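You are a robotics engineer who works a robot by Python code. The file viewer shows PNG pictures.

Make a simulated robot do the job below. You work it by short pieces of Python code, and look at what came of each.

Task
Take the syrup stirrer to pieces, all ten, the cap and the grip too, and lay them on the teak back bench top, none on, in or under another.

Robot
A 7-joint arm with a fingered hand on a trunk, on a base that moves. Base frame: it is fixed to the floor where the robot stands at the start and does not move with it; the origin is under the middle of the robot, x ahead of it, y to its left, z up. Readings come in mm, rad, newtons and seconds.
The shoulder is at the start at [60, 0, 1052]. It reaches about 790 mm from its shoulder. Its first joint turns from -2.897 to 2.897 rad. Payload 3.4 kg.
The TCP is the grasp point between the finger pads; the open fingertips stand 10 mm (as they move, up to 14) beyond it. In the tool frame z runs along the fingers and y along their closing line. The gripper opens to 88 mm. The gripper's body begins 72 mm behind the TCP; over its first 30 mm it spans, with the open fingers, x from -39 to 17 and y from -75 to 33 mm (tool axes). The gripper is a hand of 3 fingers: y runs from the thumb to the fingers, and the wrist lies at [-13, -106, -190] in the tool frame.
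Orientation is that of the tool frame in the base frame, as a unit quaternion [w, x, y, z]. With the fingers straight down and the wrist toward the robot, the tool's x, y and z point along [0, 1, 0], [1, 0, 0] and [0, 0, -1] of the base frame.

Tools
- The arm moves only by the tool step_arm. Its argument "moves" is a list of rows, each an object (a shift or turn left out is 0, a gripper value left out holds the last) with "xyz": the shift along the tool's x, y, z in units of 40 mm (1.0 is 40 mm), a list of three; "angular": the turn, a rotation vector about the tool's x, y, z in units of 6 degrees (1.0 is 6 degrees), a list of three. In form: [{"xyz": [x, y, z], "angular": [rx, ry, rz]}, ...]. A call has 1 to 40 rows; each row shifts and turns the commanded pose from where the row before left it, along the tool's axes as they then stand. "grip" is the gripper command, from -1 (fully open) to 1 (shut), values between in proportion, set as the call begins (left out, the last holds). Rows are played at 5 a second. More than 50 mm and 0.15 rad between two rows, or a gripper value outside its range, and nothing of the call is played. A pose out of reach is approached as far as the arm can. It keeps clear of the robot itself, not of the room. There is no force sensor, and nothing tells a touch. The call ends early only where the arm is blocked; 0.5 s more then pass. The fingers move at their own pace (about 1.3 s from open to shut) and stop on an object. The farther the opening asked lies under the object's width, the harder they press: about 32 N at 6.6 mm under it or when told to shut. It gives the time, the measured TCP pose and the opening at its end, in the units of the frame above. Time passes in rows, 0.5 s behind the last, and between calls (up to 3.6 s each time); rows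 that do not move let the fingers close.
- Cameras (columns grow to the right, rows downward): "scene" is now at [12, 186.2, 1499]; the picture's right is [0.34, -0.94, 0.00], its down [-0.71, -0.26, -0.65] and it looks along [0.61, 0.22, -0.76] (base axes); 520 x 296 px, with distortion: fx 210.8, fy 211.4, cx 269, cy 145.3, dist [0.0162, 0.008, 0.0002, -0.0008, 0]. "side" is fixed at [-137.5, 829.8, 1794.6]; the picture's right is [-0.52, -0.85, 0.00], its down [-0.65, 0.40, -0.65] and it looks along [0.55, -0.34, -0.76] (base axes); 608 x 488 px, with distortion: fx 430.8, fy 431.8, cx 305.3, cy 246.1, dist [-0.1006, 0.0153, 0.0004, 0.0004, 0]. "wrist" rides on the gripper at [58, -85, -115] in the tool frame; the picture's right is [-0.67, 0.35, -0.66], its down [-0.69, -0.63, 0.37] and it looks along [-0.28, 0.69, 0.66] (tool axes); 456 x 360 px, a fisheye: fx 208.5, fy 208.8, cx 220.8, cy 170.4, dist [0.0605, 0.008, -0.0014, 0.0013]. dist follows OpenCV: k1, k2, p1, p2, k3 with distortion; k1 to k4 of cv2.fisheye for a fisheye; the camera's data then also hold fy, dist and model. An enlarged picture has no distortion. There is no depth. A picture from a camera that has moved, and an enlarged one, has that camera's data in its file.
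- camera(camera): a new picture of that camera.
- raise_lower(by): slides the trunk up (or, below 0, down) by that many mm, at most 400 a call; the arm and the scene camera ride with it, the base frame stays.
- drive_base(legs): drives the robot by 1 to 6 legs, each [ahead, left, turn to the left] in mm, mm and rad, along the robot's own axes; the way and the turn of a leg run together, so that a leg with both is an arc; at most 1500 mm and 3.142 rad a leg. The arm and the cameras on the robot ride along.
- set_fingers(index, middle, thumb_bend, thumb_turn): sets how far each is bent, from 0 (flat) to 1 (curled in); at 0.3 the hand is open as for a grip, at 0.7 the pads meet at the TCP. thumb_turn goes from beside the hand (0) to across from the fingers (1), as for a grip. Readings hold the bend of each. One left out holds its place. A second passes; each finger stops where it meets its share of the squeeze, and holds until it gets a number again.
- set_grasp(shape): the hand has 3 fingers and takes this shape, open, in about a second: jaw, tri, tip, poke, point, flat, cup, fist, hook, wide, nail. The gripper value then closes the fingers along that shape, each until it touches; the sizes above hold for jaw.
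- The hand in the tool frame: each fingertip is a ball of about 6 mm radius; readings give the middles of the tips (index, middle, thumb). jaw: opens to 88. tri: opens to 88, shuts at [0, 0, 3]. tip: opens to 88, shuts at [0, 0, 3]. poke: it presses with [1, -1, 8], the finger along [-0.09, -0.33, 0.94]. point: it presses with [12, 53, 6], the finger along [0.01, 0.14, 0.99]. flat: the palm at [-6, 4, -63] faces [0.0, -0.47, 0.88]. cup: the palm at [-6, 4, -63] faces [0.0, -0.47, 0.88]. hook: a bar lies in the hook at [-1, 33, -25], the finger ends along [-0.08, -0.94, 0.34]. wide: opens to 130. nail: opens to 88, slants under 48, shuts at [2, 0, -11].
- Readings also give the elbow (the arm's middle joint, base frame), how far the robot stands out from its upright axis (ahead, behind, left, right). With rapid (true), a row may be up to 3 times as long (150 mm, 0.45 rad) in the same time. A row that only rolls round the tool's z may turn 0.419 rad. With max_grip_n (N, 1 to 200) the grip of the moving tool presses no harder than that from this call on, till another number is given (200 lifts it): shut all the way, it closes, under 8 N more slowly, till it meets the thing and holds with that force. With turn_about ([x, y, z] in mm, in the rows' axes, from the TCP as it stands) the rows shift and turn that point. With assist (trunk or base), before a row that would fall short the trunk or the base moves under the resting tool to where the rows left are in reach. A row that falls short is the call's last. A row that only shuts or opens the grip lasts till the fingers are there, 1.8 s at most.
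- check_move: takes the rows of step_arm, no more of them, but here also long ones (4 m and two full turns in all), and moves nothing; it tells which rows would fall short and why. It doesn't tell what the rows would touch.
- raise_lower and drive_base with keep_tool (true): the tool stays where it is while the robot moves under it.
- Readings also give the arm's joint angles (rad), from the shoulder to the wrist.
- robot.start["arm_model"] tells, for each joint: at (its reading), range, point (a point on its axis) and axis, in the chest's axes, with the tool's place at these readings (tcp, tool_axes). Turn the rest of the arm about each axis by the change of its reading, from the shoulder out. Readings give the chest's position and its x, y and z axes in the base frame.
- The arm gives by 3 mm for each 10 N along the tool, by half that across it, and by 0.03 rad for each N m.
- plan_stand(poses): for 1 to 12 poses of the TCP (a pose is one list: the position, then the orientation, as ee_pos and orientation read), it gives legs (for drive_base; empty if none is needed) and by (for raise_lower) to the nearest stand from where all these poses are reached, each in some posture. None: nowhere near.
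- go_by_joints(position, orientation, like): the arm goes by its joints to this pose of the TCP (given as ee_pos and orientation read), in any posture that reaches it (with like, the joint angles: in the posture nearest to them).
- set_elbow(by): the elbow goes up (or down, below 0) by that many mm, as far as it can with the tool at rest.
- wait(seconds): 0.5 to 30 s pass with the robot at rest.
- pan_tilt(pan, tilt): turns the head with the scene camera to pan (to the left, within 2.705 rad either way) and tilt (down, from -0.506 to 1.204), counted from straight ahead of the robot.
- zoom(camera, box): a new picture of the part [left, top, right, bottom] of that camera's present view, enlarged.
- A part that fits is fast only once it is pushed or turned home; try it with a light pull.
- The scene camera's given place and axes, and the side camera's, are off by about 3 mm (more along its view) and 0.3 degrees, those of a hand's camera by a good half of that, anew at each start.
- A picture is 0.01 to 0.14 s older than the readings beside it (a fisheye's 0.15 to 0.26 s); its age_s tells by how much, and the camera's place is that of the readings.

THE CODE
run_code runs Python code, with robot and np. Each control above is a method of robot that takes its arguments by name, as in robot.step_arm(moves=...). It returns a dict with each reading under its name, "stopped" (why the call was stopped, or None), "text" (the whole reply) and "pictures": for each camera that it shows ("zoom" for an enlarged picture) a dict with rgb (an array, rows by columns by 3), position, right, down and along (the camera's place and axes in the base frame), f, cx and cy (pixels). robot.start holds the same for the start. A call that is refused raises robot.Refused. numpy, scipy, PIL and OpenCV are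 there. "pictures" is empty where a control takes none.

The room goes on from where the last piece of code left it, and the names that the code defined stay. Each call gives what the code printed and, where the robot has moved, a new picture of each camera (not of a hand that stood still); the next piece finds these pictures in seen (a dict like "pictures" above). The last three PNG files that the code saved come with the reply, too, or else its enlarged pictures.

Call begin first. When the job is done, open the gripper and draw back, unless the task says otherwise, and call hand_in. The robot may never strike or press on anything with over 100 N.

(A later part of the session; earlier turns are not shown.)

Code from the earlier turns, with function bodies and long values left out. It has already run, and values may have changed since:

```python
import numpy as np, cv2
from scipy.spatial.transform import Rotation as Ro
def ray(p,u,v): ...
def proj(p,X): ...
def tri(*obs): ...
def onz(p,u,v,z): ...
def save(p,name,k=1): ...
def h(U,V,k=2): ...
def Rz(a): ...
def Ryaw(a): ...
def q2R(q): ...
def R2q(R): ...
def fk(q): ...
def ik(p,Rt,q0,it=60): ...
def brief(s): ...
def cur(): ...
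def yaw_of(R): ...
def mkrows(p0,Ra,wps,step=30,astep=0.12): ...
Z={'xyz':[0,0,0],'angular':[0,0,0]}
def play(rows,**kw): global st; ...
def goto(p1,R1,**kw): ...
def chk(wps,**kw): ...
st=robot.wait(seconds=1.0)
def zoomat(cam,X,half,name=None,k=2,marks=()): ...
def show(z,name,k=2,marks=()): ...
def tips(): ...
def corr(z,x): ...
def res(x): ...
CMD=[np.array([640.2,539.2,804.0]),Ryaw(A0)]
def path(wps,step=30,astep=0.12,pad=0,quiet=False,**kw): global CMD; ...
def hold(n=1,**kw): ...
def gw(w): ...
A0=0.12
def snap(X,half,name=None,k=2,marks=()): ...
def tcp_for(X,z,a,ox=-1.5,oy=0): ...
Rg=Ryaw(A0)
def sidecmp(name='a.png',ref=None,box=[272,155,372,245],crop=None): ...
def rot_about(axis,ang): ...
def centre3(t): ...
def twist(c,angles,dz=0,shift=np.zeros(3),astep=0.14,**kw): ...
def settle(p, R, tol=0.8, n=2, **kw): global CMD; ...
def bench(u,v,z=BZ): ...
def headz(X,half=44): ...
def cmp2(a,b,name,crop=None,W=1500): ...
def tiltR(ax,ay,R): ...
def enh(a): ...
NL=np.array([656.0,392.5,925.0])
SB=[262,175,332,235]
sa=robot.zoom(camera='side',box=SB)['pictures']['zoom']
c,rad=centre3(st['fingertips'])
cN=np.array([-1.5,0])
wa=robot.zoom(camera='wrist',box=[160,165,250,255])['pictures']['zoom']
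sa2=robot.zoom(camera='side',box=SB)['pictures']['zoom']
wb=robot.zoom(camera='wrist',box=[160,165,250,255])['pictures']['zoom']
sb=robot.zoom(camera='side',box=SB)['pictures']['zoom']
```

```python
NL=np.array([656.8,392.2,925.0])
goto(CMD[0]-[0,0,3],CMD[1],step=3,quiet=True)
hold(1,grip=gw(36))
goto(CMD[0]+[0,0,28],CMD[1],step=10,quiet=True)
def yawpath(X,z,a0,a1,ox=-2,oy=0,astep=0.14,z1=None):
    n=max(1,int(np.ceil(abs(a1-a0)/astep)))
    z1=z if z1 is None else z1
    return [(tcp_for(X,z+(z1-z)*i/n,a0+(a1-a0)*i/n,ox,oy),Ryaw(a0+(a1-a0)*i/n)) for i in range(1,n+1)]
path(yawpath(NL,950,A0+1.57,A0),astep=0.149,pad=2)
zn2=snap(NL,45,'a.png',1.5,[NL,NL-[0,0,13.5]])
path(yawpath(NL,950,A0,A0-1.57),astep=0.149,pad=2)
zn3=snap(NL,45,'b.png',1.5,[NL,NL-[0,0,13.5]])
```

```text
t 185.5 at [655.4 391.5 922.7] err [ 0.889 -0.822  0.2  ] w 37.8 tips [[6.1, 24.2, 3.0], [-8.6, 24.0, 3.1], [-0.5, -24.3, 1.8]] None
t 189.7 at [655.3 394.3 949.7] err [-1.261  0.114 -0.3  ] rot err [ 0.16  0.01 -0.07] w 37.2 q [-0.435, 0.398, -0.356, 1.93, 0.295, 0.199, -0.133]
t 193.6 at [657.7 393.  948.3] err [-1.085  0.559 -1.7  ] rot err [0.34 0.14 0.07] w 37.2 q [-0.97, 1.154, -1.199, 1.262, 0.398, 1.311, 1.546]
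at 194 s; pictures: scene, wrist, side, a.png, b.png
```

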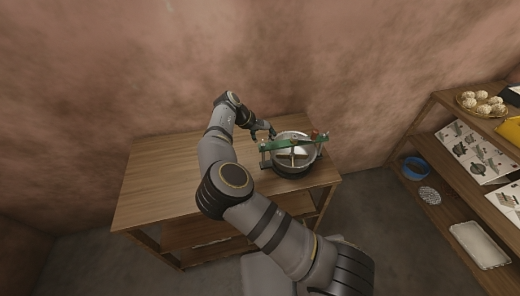

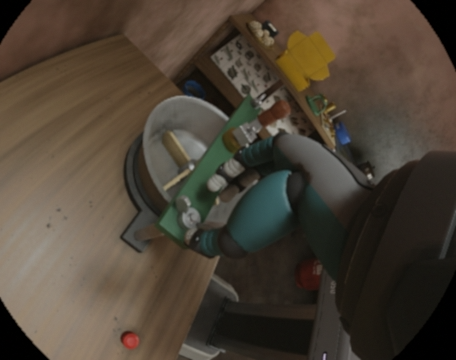

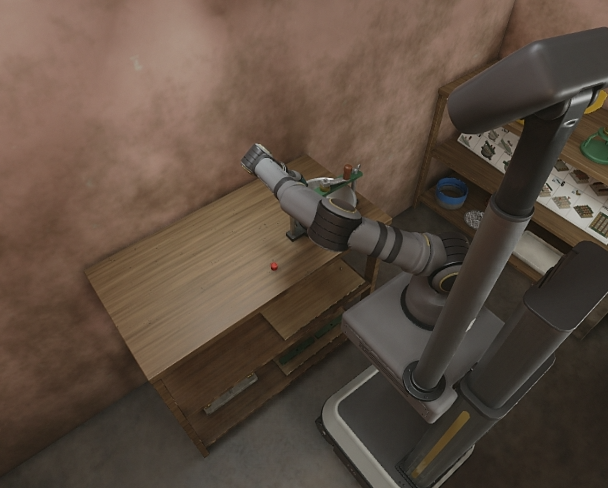

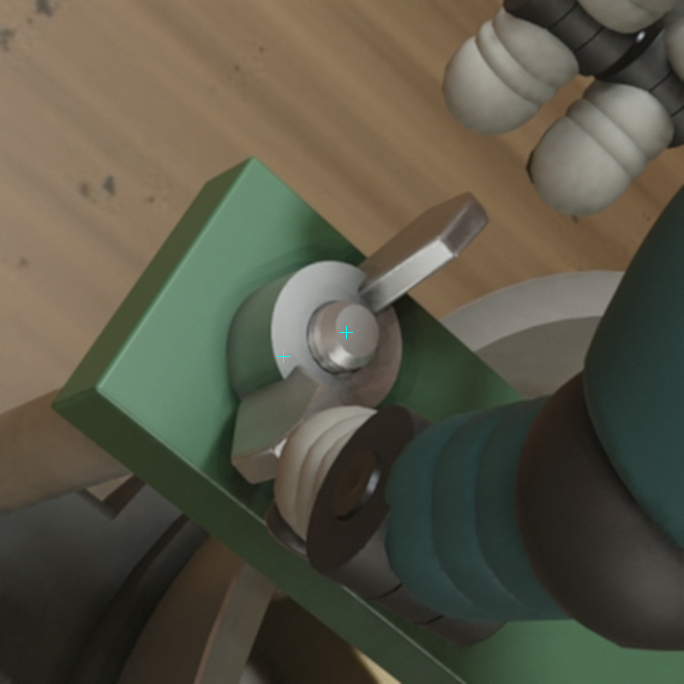

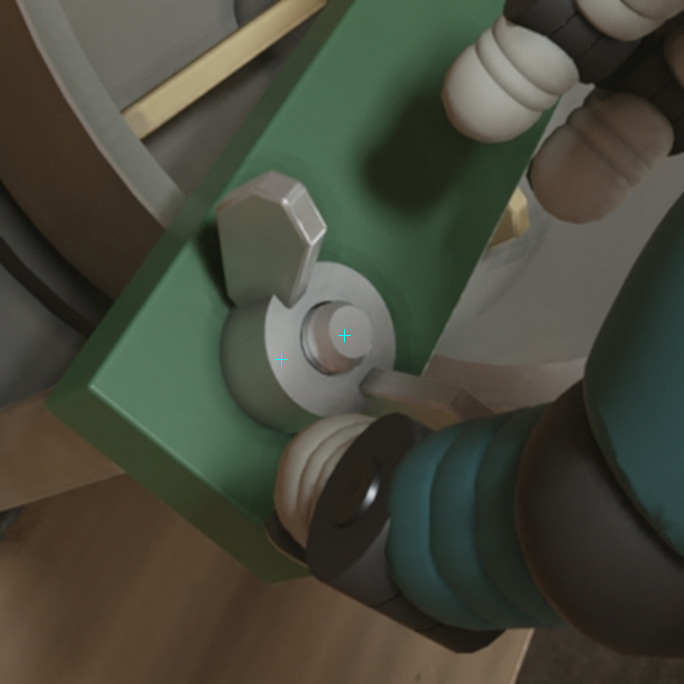

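```python
w1=onz(zn2,*h(474,207,1.5),933);print(w1,np.degrees(np.arctan2(*(w1-NL)[1::-1])))
w2=onz(zn3,*h(287,190,1.5),933);print(w2,np.degrees(np.arctan2(*(w2-NL)[1::-1])))
def stroke(X,a0,a1,zg,lift=1.0,force=7,ox=-2.0):
    ac=yaw_of(CMD[1])
    path(yawpath(X,CMD[0][2],ac,a0,ox)+[(tcp_for(X,zg+8,a0,ox),Ryaw(a0),10),(tcp_for(X,zg,a0,ox),Ryaw(a0),3)],astep=0.149,pad=2)
    hold(1,grip=1,max_grip_n=force);hold(1)
    print('centre',centre3(st['fingertips']))
    path(yawpath(X,zg,a0,a1,ox,astep=0.085,z1=zg+lift),astep=0.149,pad=2)
    print(st['fingertips'])
def pulltest(dz=3,sidebox=None):
    global wa,wb,sa2,sb
    wa=robot.zoom(camera='wrist',box=[160,165,250,255])['pictures']['zoom']
    sa2=robot.zoom(camera='side',box=sidebox or SB)['pictures']['zoom']
    goto(CMD[0]+[0,0,dz],CMD[1],step=1.5,pad=2)
    print(st['fingertips'])
    wb=robot.zoom(camera='wrist',box=[160,165,250,255])['pictures']['zoom']
    sb=robot.zoom(camera='side',box=sidebox or SB)['pictures']['zoom']
    cmp2(wa,wb,'a.png');cmp2(sa2,sb,'b.png',crop=(150,100,400,400))
stroke(NL,A0-1.65,A0+1.57,923.5)
pulltest()
```

```text
[676.577 391.34  933.   ] -2.491240545932944
[675.034 390.419 933.   ] -5.579401589532065
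t 195.2 at [658.8 393.5 922. ] err [ 0.002  1.218 -1.5  ] rot err [ 0.11  0.12 -0.05] w 37.2 q [-0.93, 1.216, -1.168, 1.211, 0.426, 1.34, 1.637]
t 196.8 at [658.1 392.4 923.7] err [-0.698  0.118  0.2  ] w 11.2 tips [[5.3, 10.8, 3.2], [-8.9, 10.6, 4.7], [-0.6, -13.0, 1.1]] None
t 197.1 at [658.2 392.5 923.6] err [-0.598  0.218  0.1  ] w 11.6 tips [[5.3, 10.8, 3.2], [-8.9, 10.6, 4.7], [-0.6, -13.0, 1.1]] None
centre (array([-1.648, -0.109]), np.float64(12.933551628290214))
t 205.5 at [655.2 391.1 923.1] err [ 0.386 -0.862 -1.4  ] rot err [ 0.11  0.01 -0.18] w 10.5 q [0.606, 1.012, 0.85, 1.283, -0.047, 1.091, -1.606]
[[5.3, 10.8, 3.2], [-10.9, 10.2, 3.8], [0.2, -12.6, 1.6]]
t 206.4 at [655.1 392.3 923.4] err [ 0.286  0.338 -4.1  ] rot err [ 0.11  0.12 -0.18] w 10.3 q [0.604, 1.009, 0.85, 1.283, -0.047, 1.094, -1.602]
[[5.3, 9.8, 3.2], [-10.9, 10.2, 3.8], [0.1, -12.6, 1.4]]
at 206 s; pictures: scene, wrist, side, a.png, b.png
```

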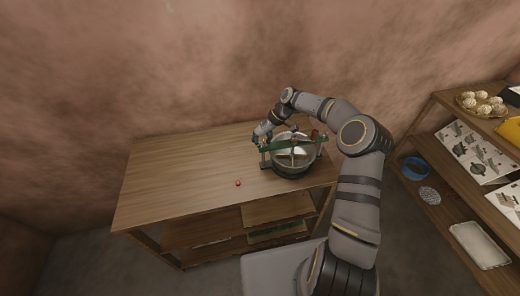

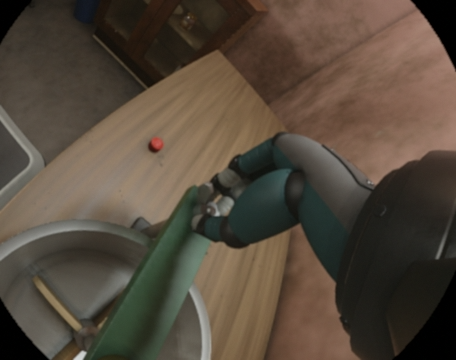

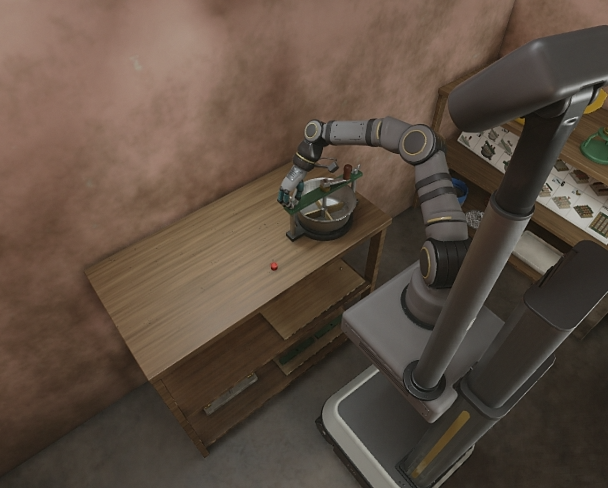

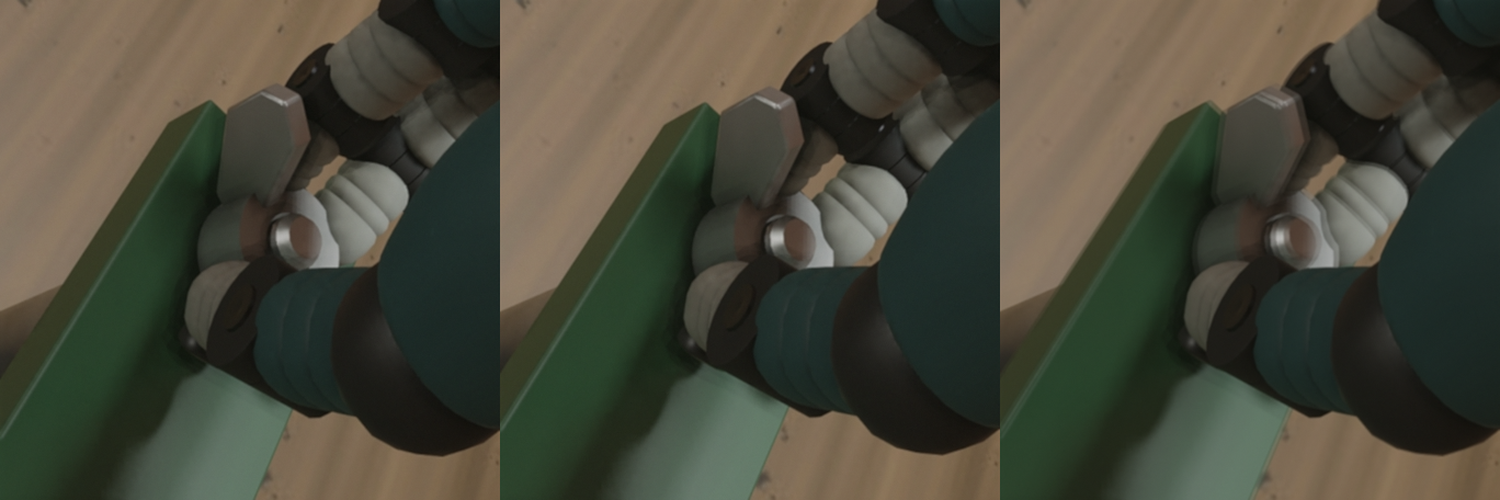

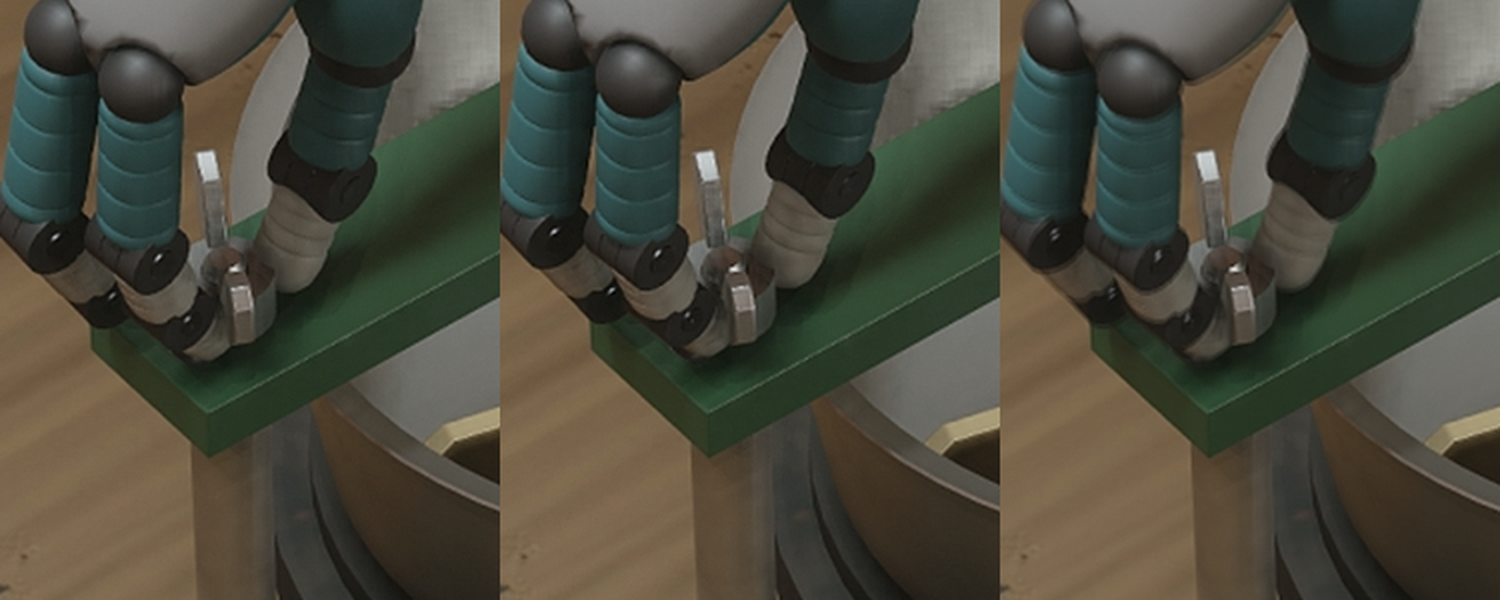

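```python
def release_up(zg,zup=950):
    goto(np.r_[CMD[0][:2],zg],CMD[1],step=3,quiet=True)
    hold(1,grip=gw(36))
    goto(np.r_[CMD[0][:2],zup],CMD[1],step=10,quiet=True)
release_up(924)
path(yawpath(NL,950,A0+1.57,A0),astep=0.149,pad=2)
zn2=snap(NL,45,'c.png',1.5,[NL,NL-[0,0,13.5]])
stroke(NL,A0-1.8,A0+1.57,924.0)
pulltest()
```

```text
t 209.3 at [653.3 391.4 922. ] err [-1.514 -0.562 -2.   ] w 36.1 tips [[4.5, 24.0, 3.2], [-8.5, 24.2, 4.4], [-0.9, -24.6, 1.7]] None
t 213.7 at [656.4 394.4 949.4] err [-0.161  0.214 -0.6  ] rot err [ 0.3   0.34 -0.14] w 36.1 q [-0.276, 0.377, -0.176, 1.925, -0.007, 0.206, 0.127]
t 217.7 at [658.8 393.6 921.9] err [ 0.012  1.618 -2.1  ] rot err [ 0.01  0.23 -0.05] w 36.1 q [-0.789, 1.136, -0.93, 1.098, 0.223, 1.431, 1.873]
t 219.4 at [658.8 393.3 921.5] err [ 0.012  1.318 -2.5  ] w 13.7 tips [[4.9, 11.6, 2.9], [-9.0, 11.4, 3.2], [0.6, -11.9, 2.1]] None
t 219.7 at [658.8 393.3 921.5] err [ 0.012  1.318 -2.5  ] w 12.8 tips [[4.9, 11.6, 2.9], [-9.0, 11.4, 3.2], [0.6, -11.9, 2.1]] None
centre (array([-1.895,  0.7  ]), np.float64(12.844438439056336))
t 228.7 at [653.1 392.6 922.9] err [-1.714  0.638 -2.1  ] rot err [ 0.47 -0.2   0.05] w 12.7 q [0.716, 1.155, 1.103, 1.292, -0.34, 1.108, -1.454]
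[[4.1, 9.6, 3.6], [-9.4, 10.2, 2.7], [-0.6, -12.9, 2.2]]
t 229.6 at [654.7 392.9 923.7] err [-0.114  0.938 -4.3  ] rot err [ 0.24 -0.22 -0.06] w 12.5 q [0.716, 1.152, 1.103, 1.292, -0.339, 1.112, -1.45]
[[4.1, 9.6, 3.6], [-9.4, 10.2, 2.7], [-0.6, -12.9, 2.2]]
at 230 s; pictures: scene, wrist, side, c.png, a.png, b.png
```

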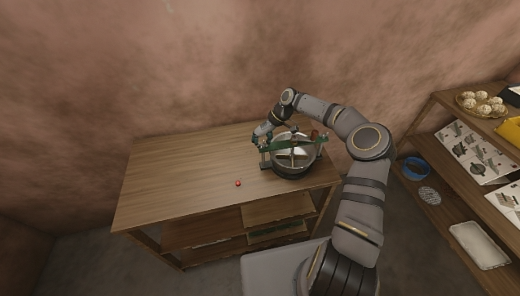

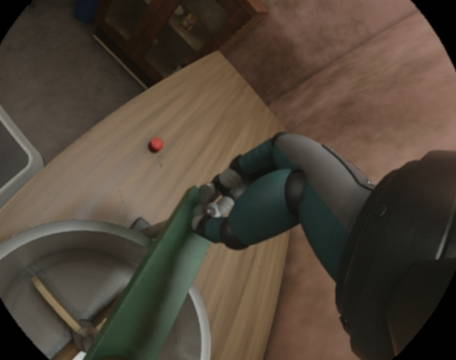

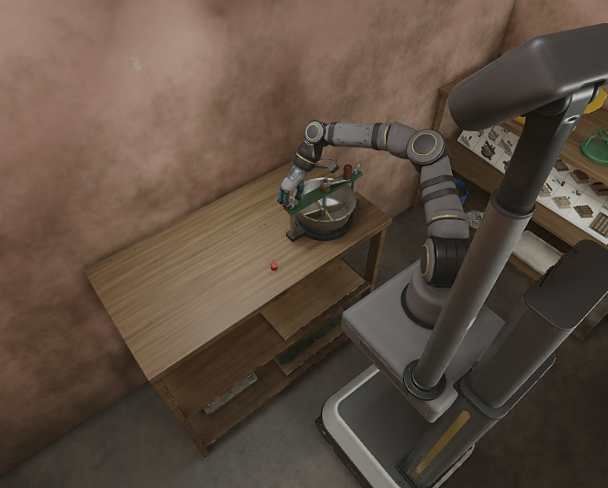

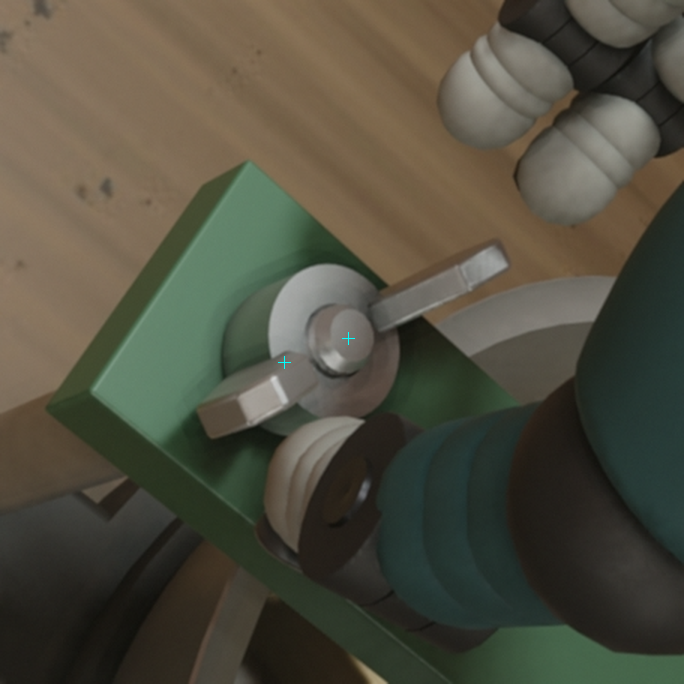

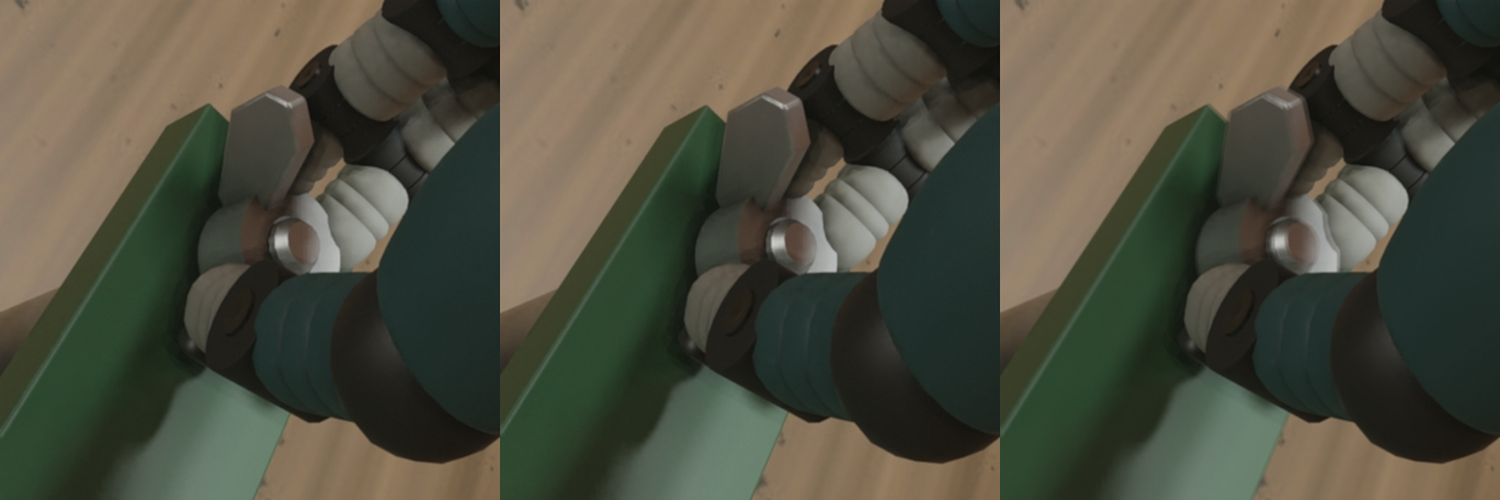

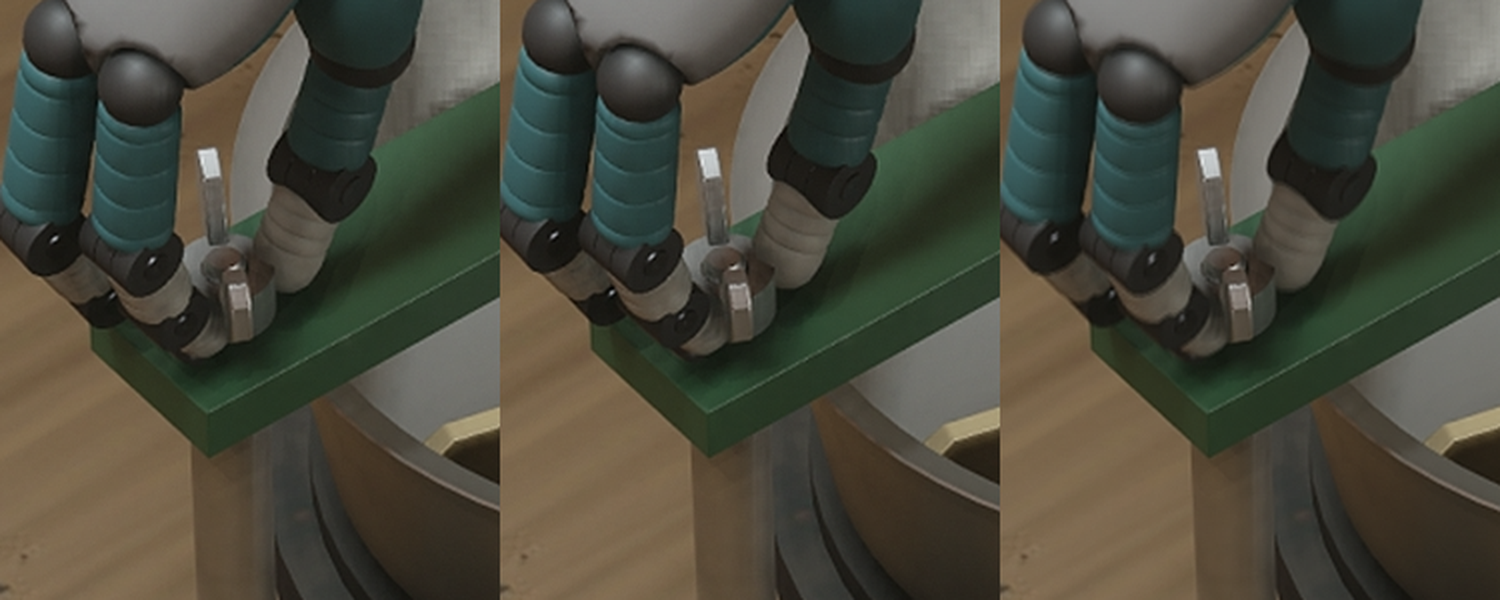

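```python
def rebias(k=0.6):
    global CMD
    p,R=cur()
    dR=Ro.from_matrix(R@CMD[1].T).as_rotvec()
    CMD=[CMD[0]+k*(p-CMD[0]),Ro.from_rotvec(0.3*dR).as_matrix()@CMD[1]]
def shift(a,b,box):
    ga=cv2.cvtColor(a['rgb'],cv2.COLOR_RGB2GRAY).astype(np.float32);gb=cv2.cvtColor(b['rgb'],cv2.COLOR_RGB2GRAY).astype(np.float32)
    t=ga[box[1]:box[3],box[0]:box[2]];m=cv2.matchTemplate(gb,t,cv2.TM_CCOEFF_NORMED)
    _,s,_,l=cv2.minMaxLoc(m);return l[0]-box[0],l[1]-box[1],round(s,2)
SIDES=[sa2,]
def halfturn(X,zg,a0=A0-1.8,a1=A0+1.57,sidebox=None,ox=-2.0):
    global wa,wb
    goto(np.r_[CMD[0][:2],zg],CMD[1],step=3,quiet=True)
    play([Z],grip=gw(36))
    goto(np.r_[CMD[0][:2],zg+27],CMD[1],step=10,quiet=True)
    path(yawpath(X,zg+27,yaw_of(CMD[1]),A0,ox),astep=0.149,pad=2,quiet=True);rebias(0.5)
    path(yawpath(X,zg+27,A0,a0,ox)+[(tcp_for(X,zg+8,a0,ox),Ryaw(a0),10),(tcp_for(X,zg,a0,ox),Ryaw(a0),3)],astep=0.149,pad=2,quiet=True)
    e0=cur()[0]-CMD[0]
    play([Z],grip=1,max_grip_n=7);play([Z])
    c,rad=centre3(st['fingertips'])
    if not(11.5<rad<15) or abs(c[0]+2)>4.5 or st['stopped']:
        print('odd grasp',c,rad,st['fingertips']);return 'odd'
    path(yawpath(X,zg,a0,a1,ox,astep=0.1,z1=zg+0.8),astep=0.149,pad=2,quiet=True)
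    if st['stopped']: return 'stopped'
    wa=robot.zoom(camera='wrist',box=[160,165,250,255])['pictures']['zoom']
    SIDES.append(robot.zoom(camera='side',box=sidebox or SB)['pictures']['zoom'])
    goto(CMD[0]+[0,0,3],CMD[1],step=1.5,pad=2,quiet=True)
    wb=robot.zoom(camera='wrist',box=[160,165,250,255])['pictures']['zoom']
    s=shift(wa,wb,(120,70,200,150))
    print('t %.0f'%st['time_s'],'e0',e0,'c',c,round(rad,1),'pull err',cur()[0]-CMD[0],'shift',s,'elbow',st['elbow'],'q',st['joint angles'])
    return 'free' if np.hypot(s[0],s[1])>12 else 'on'
zg=924.0
for i in range(3):
    r=halfturn(NL,zg);zg+=0.4
    if r!='on': break
print(r)
cmp2(wa,wb,'a.png')
save(np.hstack([s['rgb'][160:320,220:320] for s in SIDES[-5:]]),'b.png',3.5)
```

```text
t 251 e0 [-0.788  1.218 -1.   ] c [-1.17   0.489] 12.7 pull err [ 1.486  0.838 -3.7  ] shift (-1, 1, 0.99) elbow [398.5, 158.4, 1160.6] q [0.759, 1.257, 1.264, 1.283, -0.534, 1.166, -1.344]
t 272 e0 [0.712 1.318 0.2  ] c [-2.855 -0.164] 12.2 pull err [ 1.586  1.138 -4.1  ] shift (0, 1, 1.0) elbow [398.9, 150.5, 1144.9] q [0.778, 1.328, 1.351, 1.286, -0.651, 1.194, -1.29]
t 294 e0 [ 1.112 -0.482 -1.5  ] c [-2.854 -1.027] 13.3 pull err [ 1.386 -0.762 -4.7  ] shift (-1, 1, 1.0) elbow [399.1, 146.4, 1134.9] q [0.784, 1.37, 1.407, 1.276, -0.717, 1.232, -1.264]
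on
at 294 s; pictures: scene, wrist, side, a.png, b.png
```

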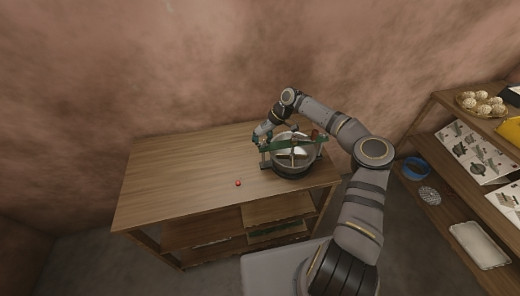

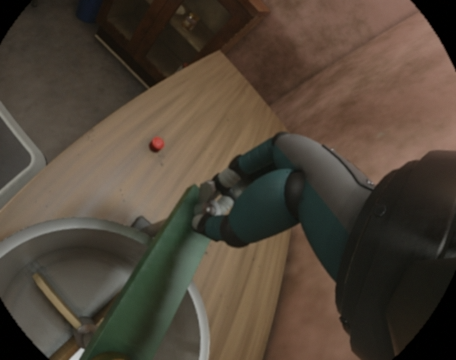

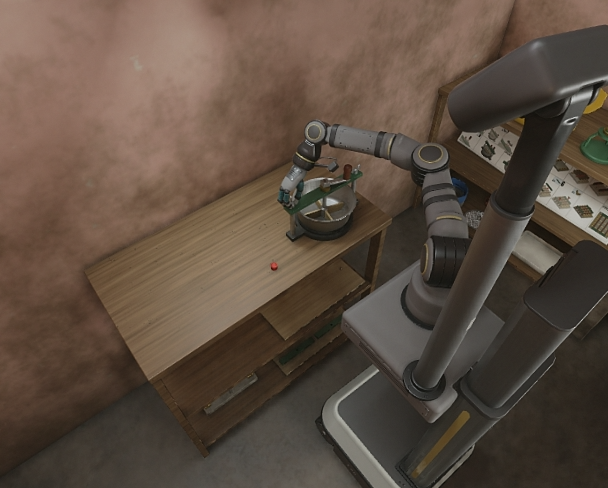

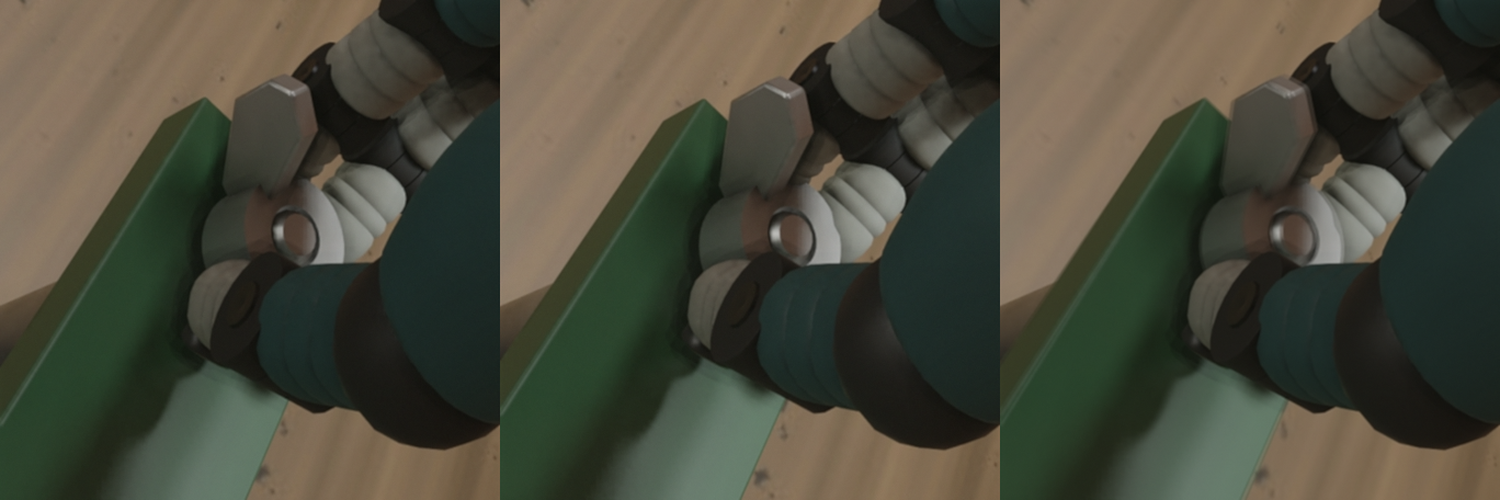

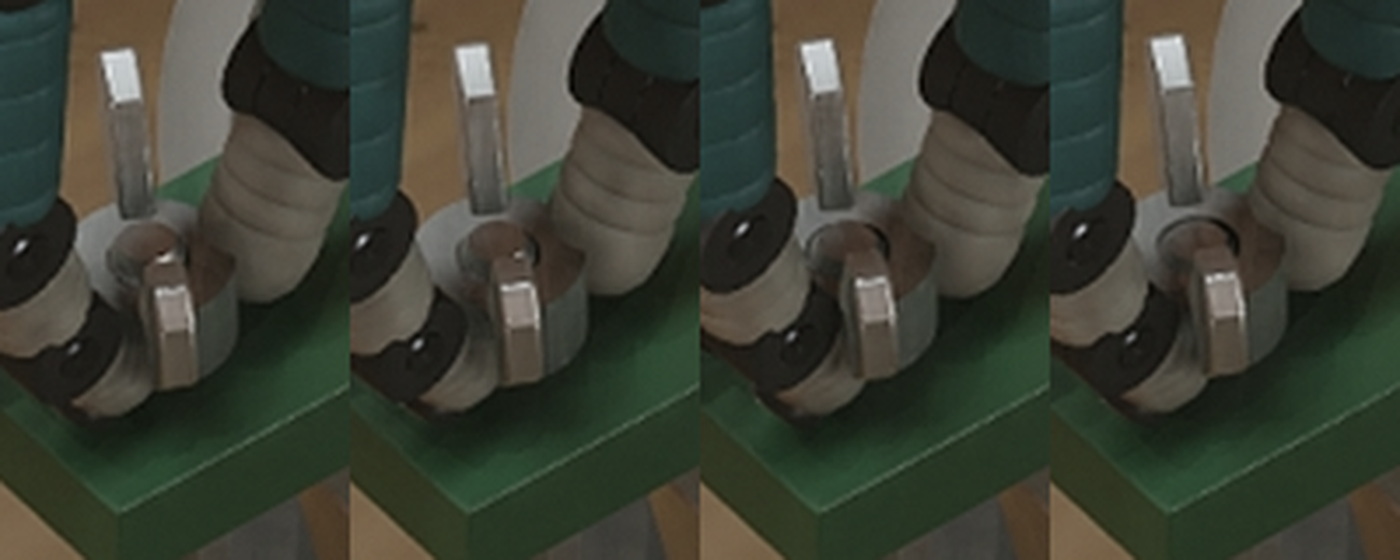

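```python
zg=926.0
for i in range(5):
    r=halfturn(NL,zg);zg+=0.62
    if r!='on': break
print(r,zg)
cmp2(wa,wb,'a.png')
save(np.hstack([s['rgb'][150:320,220:320] for s in SIDES[-5:]]),'b.png',3)
```

```text
t 315 e0 [ 1.212  1.018 -1.3  ] c [-2.927  0.368] 12.8 pull err [ 0.886  0.138 -2.9  ] shift (-5, 4, 1.0) elbow [399.6, 150.6, 1132.4] q [0.791, 1.396, 1.445, 1.281, -0.759, 1.244, -1.237]
t 337 e0 [-0.488 -0.282 -1.42 ] c [-2.02  -0.177] 12.4 pull err [-0.014 -0.562 -2.92 ] shift (-7, 1, 1.0) elbow [403.3, 144.8, 1125.3] q [0.792, 1.428, 1.478, 1.278, -0.806, 1.26, -1.222]
odd grasp [-3.96   1.482] 11.459423367044622 [[4.6, 9.1, 3.1], [-9.7, 11.4, 3.3], [1.1, -8.8, 2.4]]
odd 927.86
at 350 s; pictures: scene, wrist, side, a.png, b.png
```

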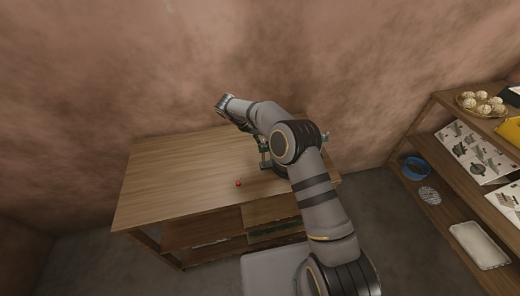

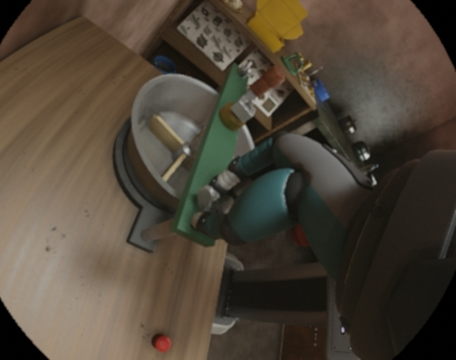

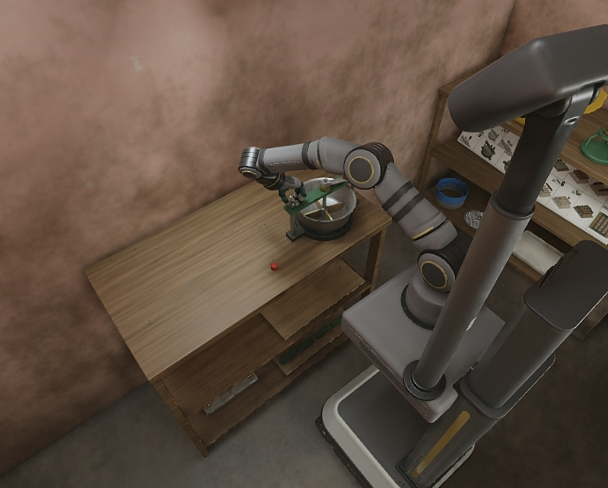

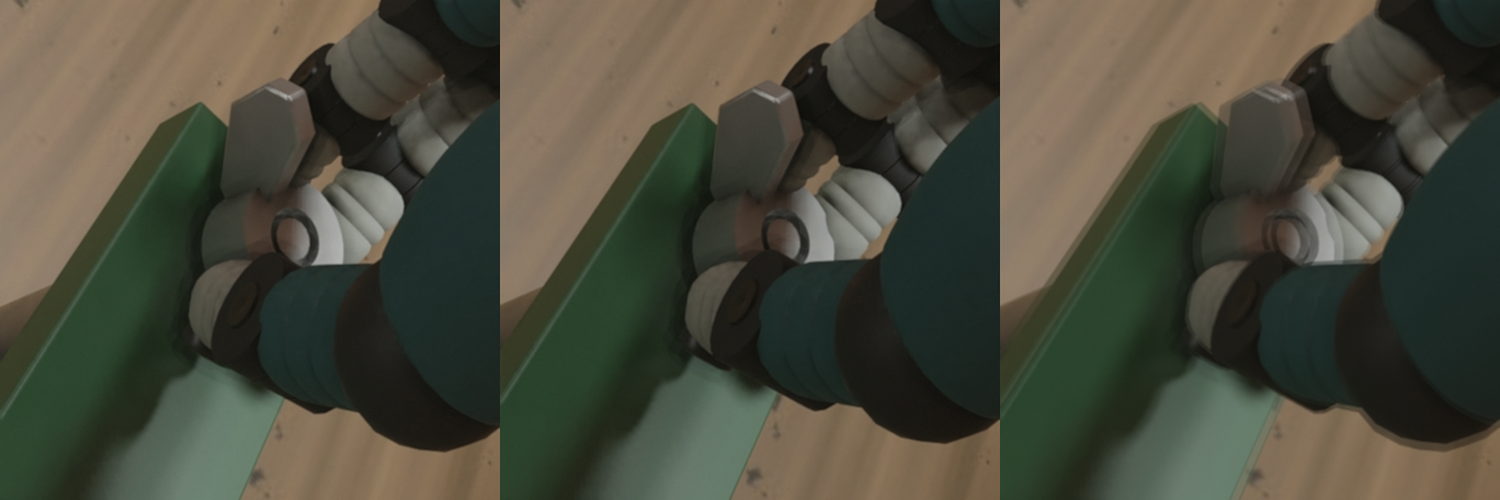

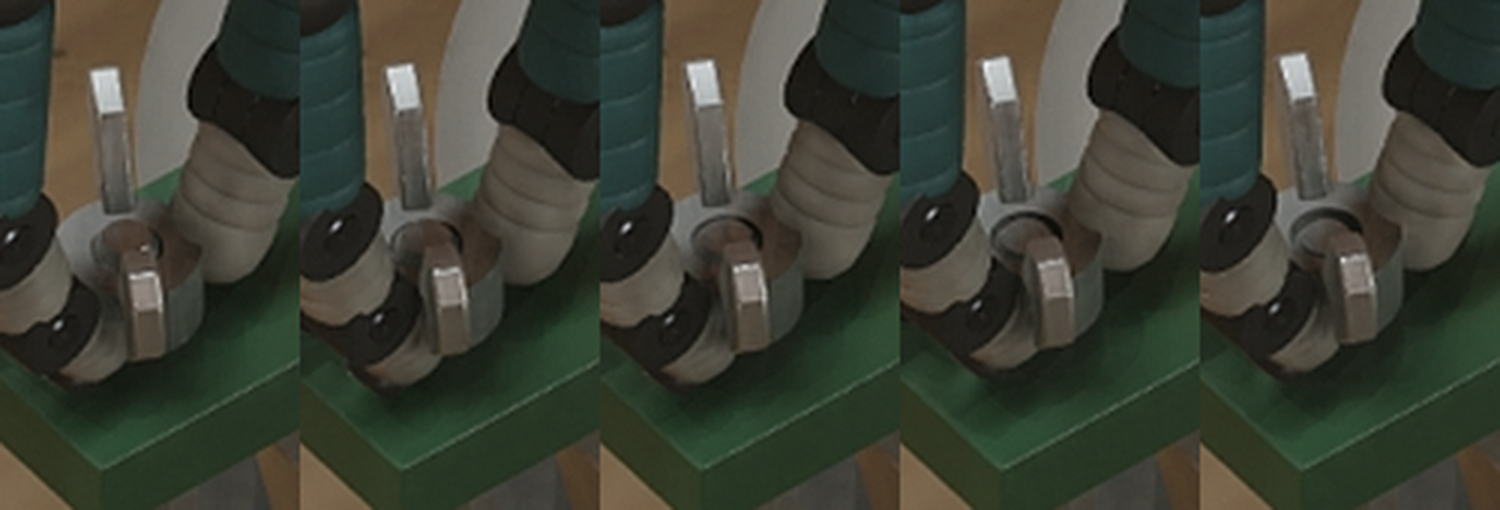

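```python
def halfturn(X,zg,a0=A0-1.8,a1=A0+1.57,sidebox=None,ox=-2.0,back=True,tb=(120,70,200,150)):
    global wa,wb
    goto(np.r_[CMD[0][:2],min(zg+1,CMD[0][2])],CMD[1],step=3,quiet=True)
    play([Z],grip=gw(36))
    if back:
        goto(np.r_[CMD[0][:2],zg+27],CMD[1],step=10,quiet=True)
        am=(a0+a1)/2
        path(yawpath(X,zg+27,yaw_of(CMD[1]),am,ox),astep=0.149,pad=2,quiet=True);rebias(0.5)
        path(yawpath(X,zg+27,am,a0,ox)+[(tcp_for(X,zg+8,a0,ox),Ryaw(a0),10)],astep=0.149,quiet=True)
    path([(tcp_for(X,zg,a0,ox),Ryaw(a0),3)],pad=2,quiet=True)
    e0=cur()[0]-CMD[0]
    play([Z],grip=1,max_grip_n=7);play([Z])
    c,rad=centre3(st['fingertips'])
    if not(10.5<rad<15.5) or abs(c[0]+2)>5 or st['stopped']:
        print('odd grasp',c,rad,st['fingertips']);return 'odd'
    path(yawpath(X,zg,a0,a1,ox,astep=0.1,z1=zg+0.8),astep=0.149,pad=2,quiet=True)
    if st['stopped']: return 'stopped'
    wa=robot.zoom(camera='wrist',box=[160,165,250,255])['pictures']['zoom']
    SIDES.append(robot.zoom(camera='side',box=sidebox or SB)['pictures']['zoom'])
    goto(CMD[0]+[0,0,3],CMD[1],step=1.5,pad=2,quiet=True)
    wb=robot.zoom(camera='wrist',box=[160,165,250,255])['pictures']['zoom']
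    s=shift(wa,wb,tb)
    print('t %.0f'%st['time_s'],'e0',e0,'c',c,round(rad,1),'pull err',cur()[0]-CMD[0],'shift',s,'elbow',st['elbow'])
    return 'free' if np.hypot(s[0],s[1])>12 else 'on'
zg=926.3
for i in range(5):
    r=halfturn(NL,zg,back=i>0);zg+=0.52
    if r!='on': break
print(r,zg)
cmp2(wa,wb,'a.png')
save(np.hstack([s['rgb'][150:320,220:320] for s in SIDES[-5:]]),'b.png',3)
```

```text
t 363 e0 [ 1.812  0.518 -1.5  ] c [-4.205 -0.129] 13.1 pull err [-1.814  0.938 -3.   ] shift (-7, 4, 0.99) elbow [402.6, 145.1, 1125.7]
t 385 e0 [ 0.012  0.118 -1.52 ] c [-2.332  0.668] 12.9 pull err [-0.014  0.638 -2.42 ] shift (-7, 6, 1.0) elbow [402.5, 145.3, 1129.8]
t 407 e0 [ 2.212  0.218 -0.24 ] c [-4.272 -0.294] 12.6 pull err [-0.714 -0.062 -4.04 ] shift (-3, 3, 0.99) elbow [405.1, 143.6, 1120.7]
t 429 e0 [ 0.612  2.818 -0.96 ] c [-3.998  0.99 ] 13.1 pull err [-1.814  0.138 -1.46 ] shift (2, 1, 0.99) elbow [400.5, 145.5, 1124.8]
t 450 e0 [ 1.412  1.018 -1.58 ] c [-3.408  1.178] 12.8 pull err [-0.414 -0.362 -2.18 ] shift (-4, 5, 0.99) elbow [404.1, 142.4, 1127.4]
on 928.8999999999999
at 450 s; pictures: scene, wrist, side, a.png, b.png
```

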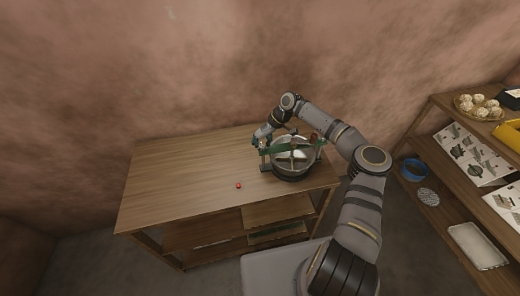

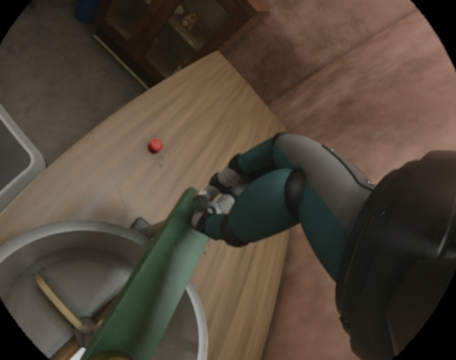

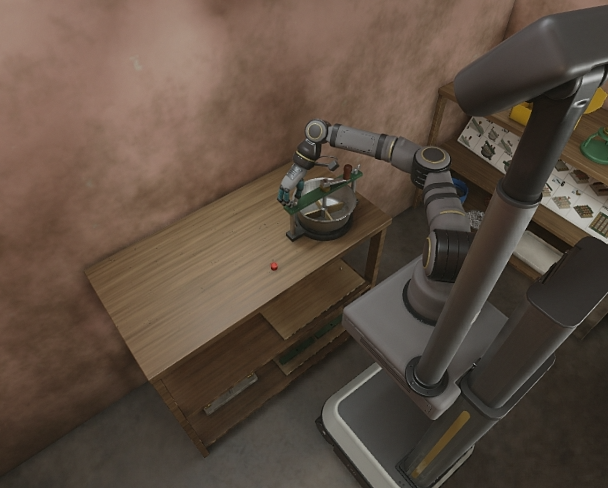

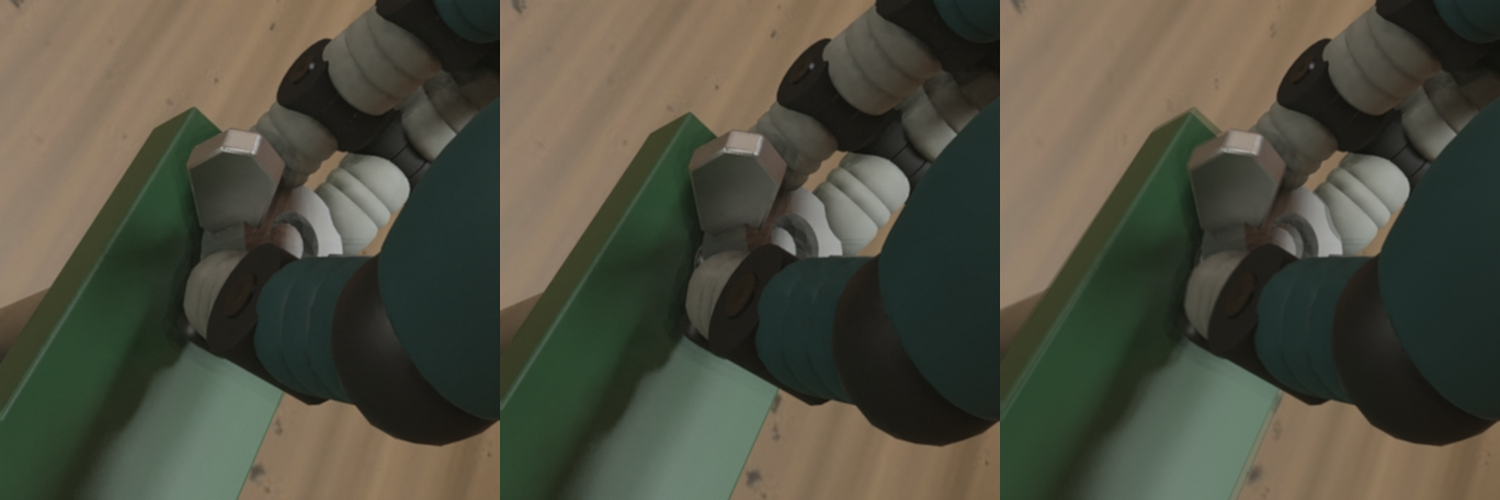

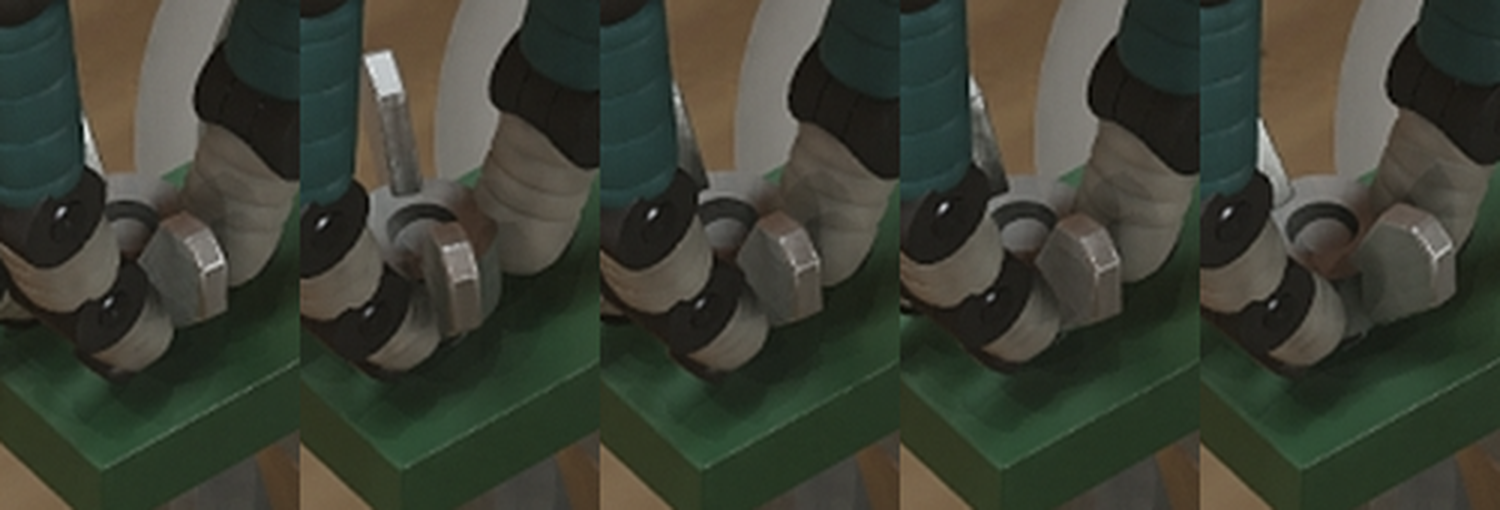

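```python
for i in range(5):
    r=halfturn(NL,zg,a0=A0-1.52);zg+=0.52
    if r!='on': break
print(r,zg)
cmp2(wa,wb,'a.png')
save(np.hstack([s['rgb'][150:320,220:320] for s in SIDES[-5:]]),'b.png',3)
```

```text
t 471 e0 [ 0.129 -0.34   0.1  ] c [-2.898 -0.517] 12.7 pull err [ 0.186  0.638 -3.1  ] shift (-10, 3, 0.97) elbow [403.7, 145.7, 1128.5]
t 492 e0 [ 1.329  0.16  -1.32 ] c [-2.427 -1.217] 12.9 pull err [-0.714 -0.362 -3.22 ] shift (-5, 2, 0.98) elbow [402.6, 145.0, 1127.0]
t 512 e0 [ 2.229  2.46  -1.14 ] c [-2.759  0.01 ] 12.5 pull err [-0.014  0.438 -2.94 ] shift (-5, 1, 0.98) elbow [399.5, 143.2, 1126.8]
t 532 e0 [ 2.329  0.06  -0.76 ] c [-2.285 -0.364] 12.9 pull err [ 0.486  1.438 -2.76 ] shift (-8, 4, 0.97) elbow [402.8, 147.3, 1123.8]
t 554 e0 [ 1.329  0.96  -1.78 ] c [-2.313  0.542] 12.7 pull err [ 0.086 -0.162 -3.38 ] shift (-4, 2, 0.99) elbow [402.2, 149.1, 1125.4]
on 931.4999999999998
at 554 s; pictures: scene, wrist, side, a.png, b.png
```

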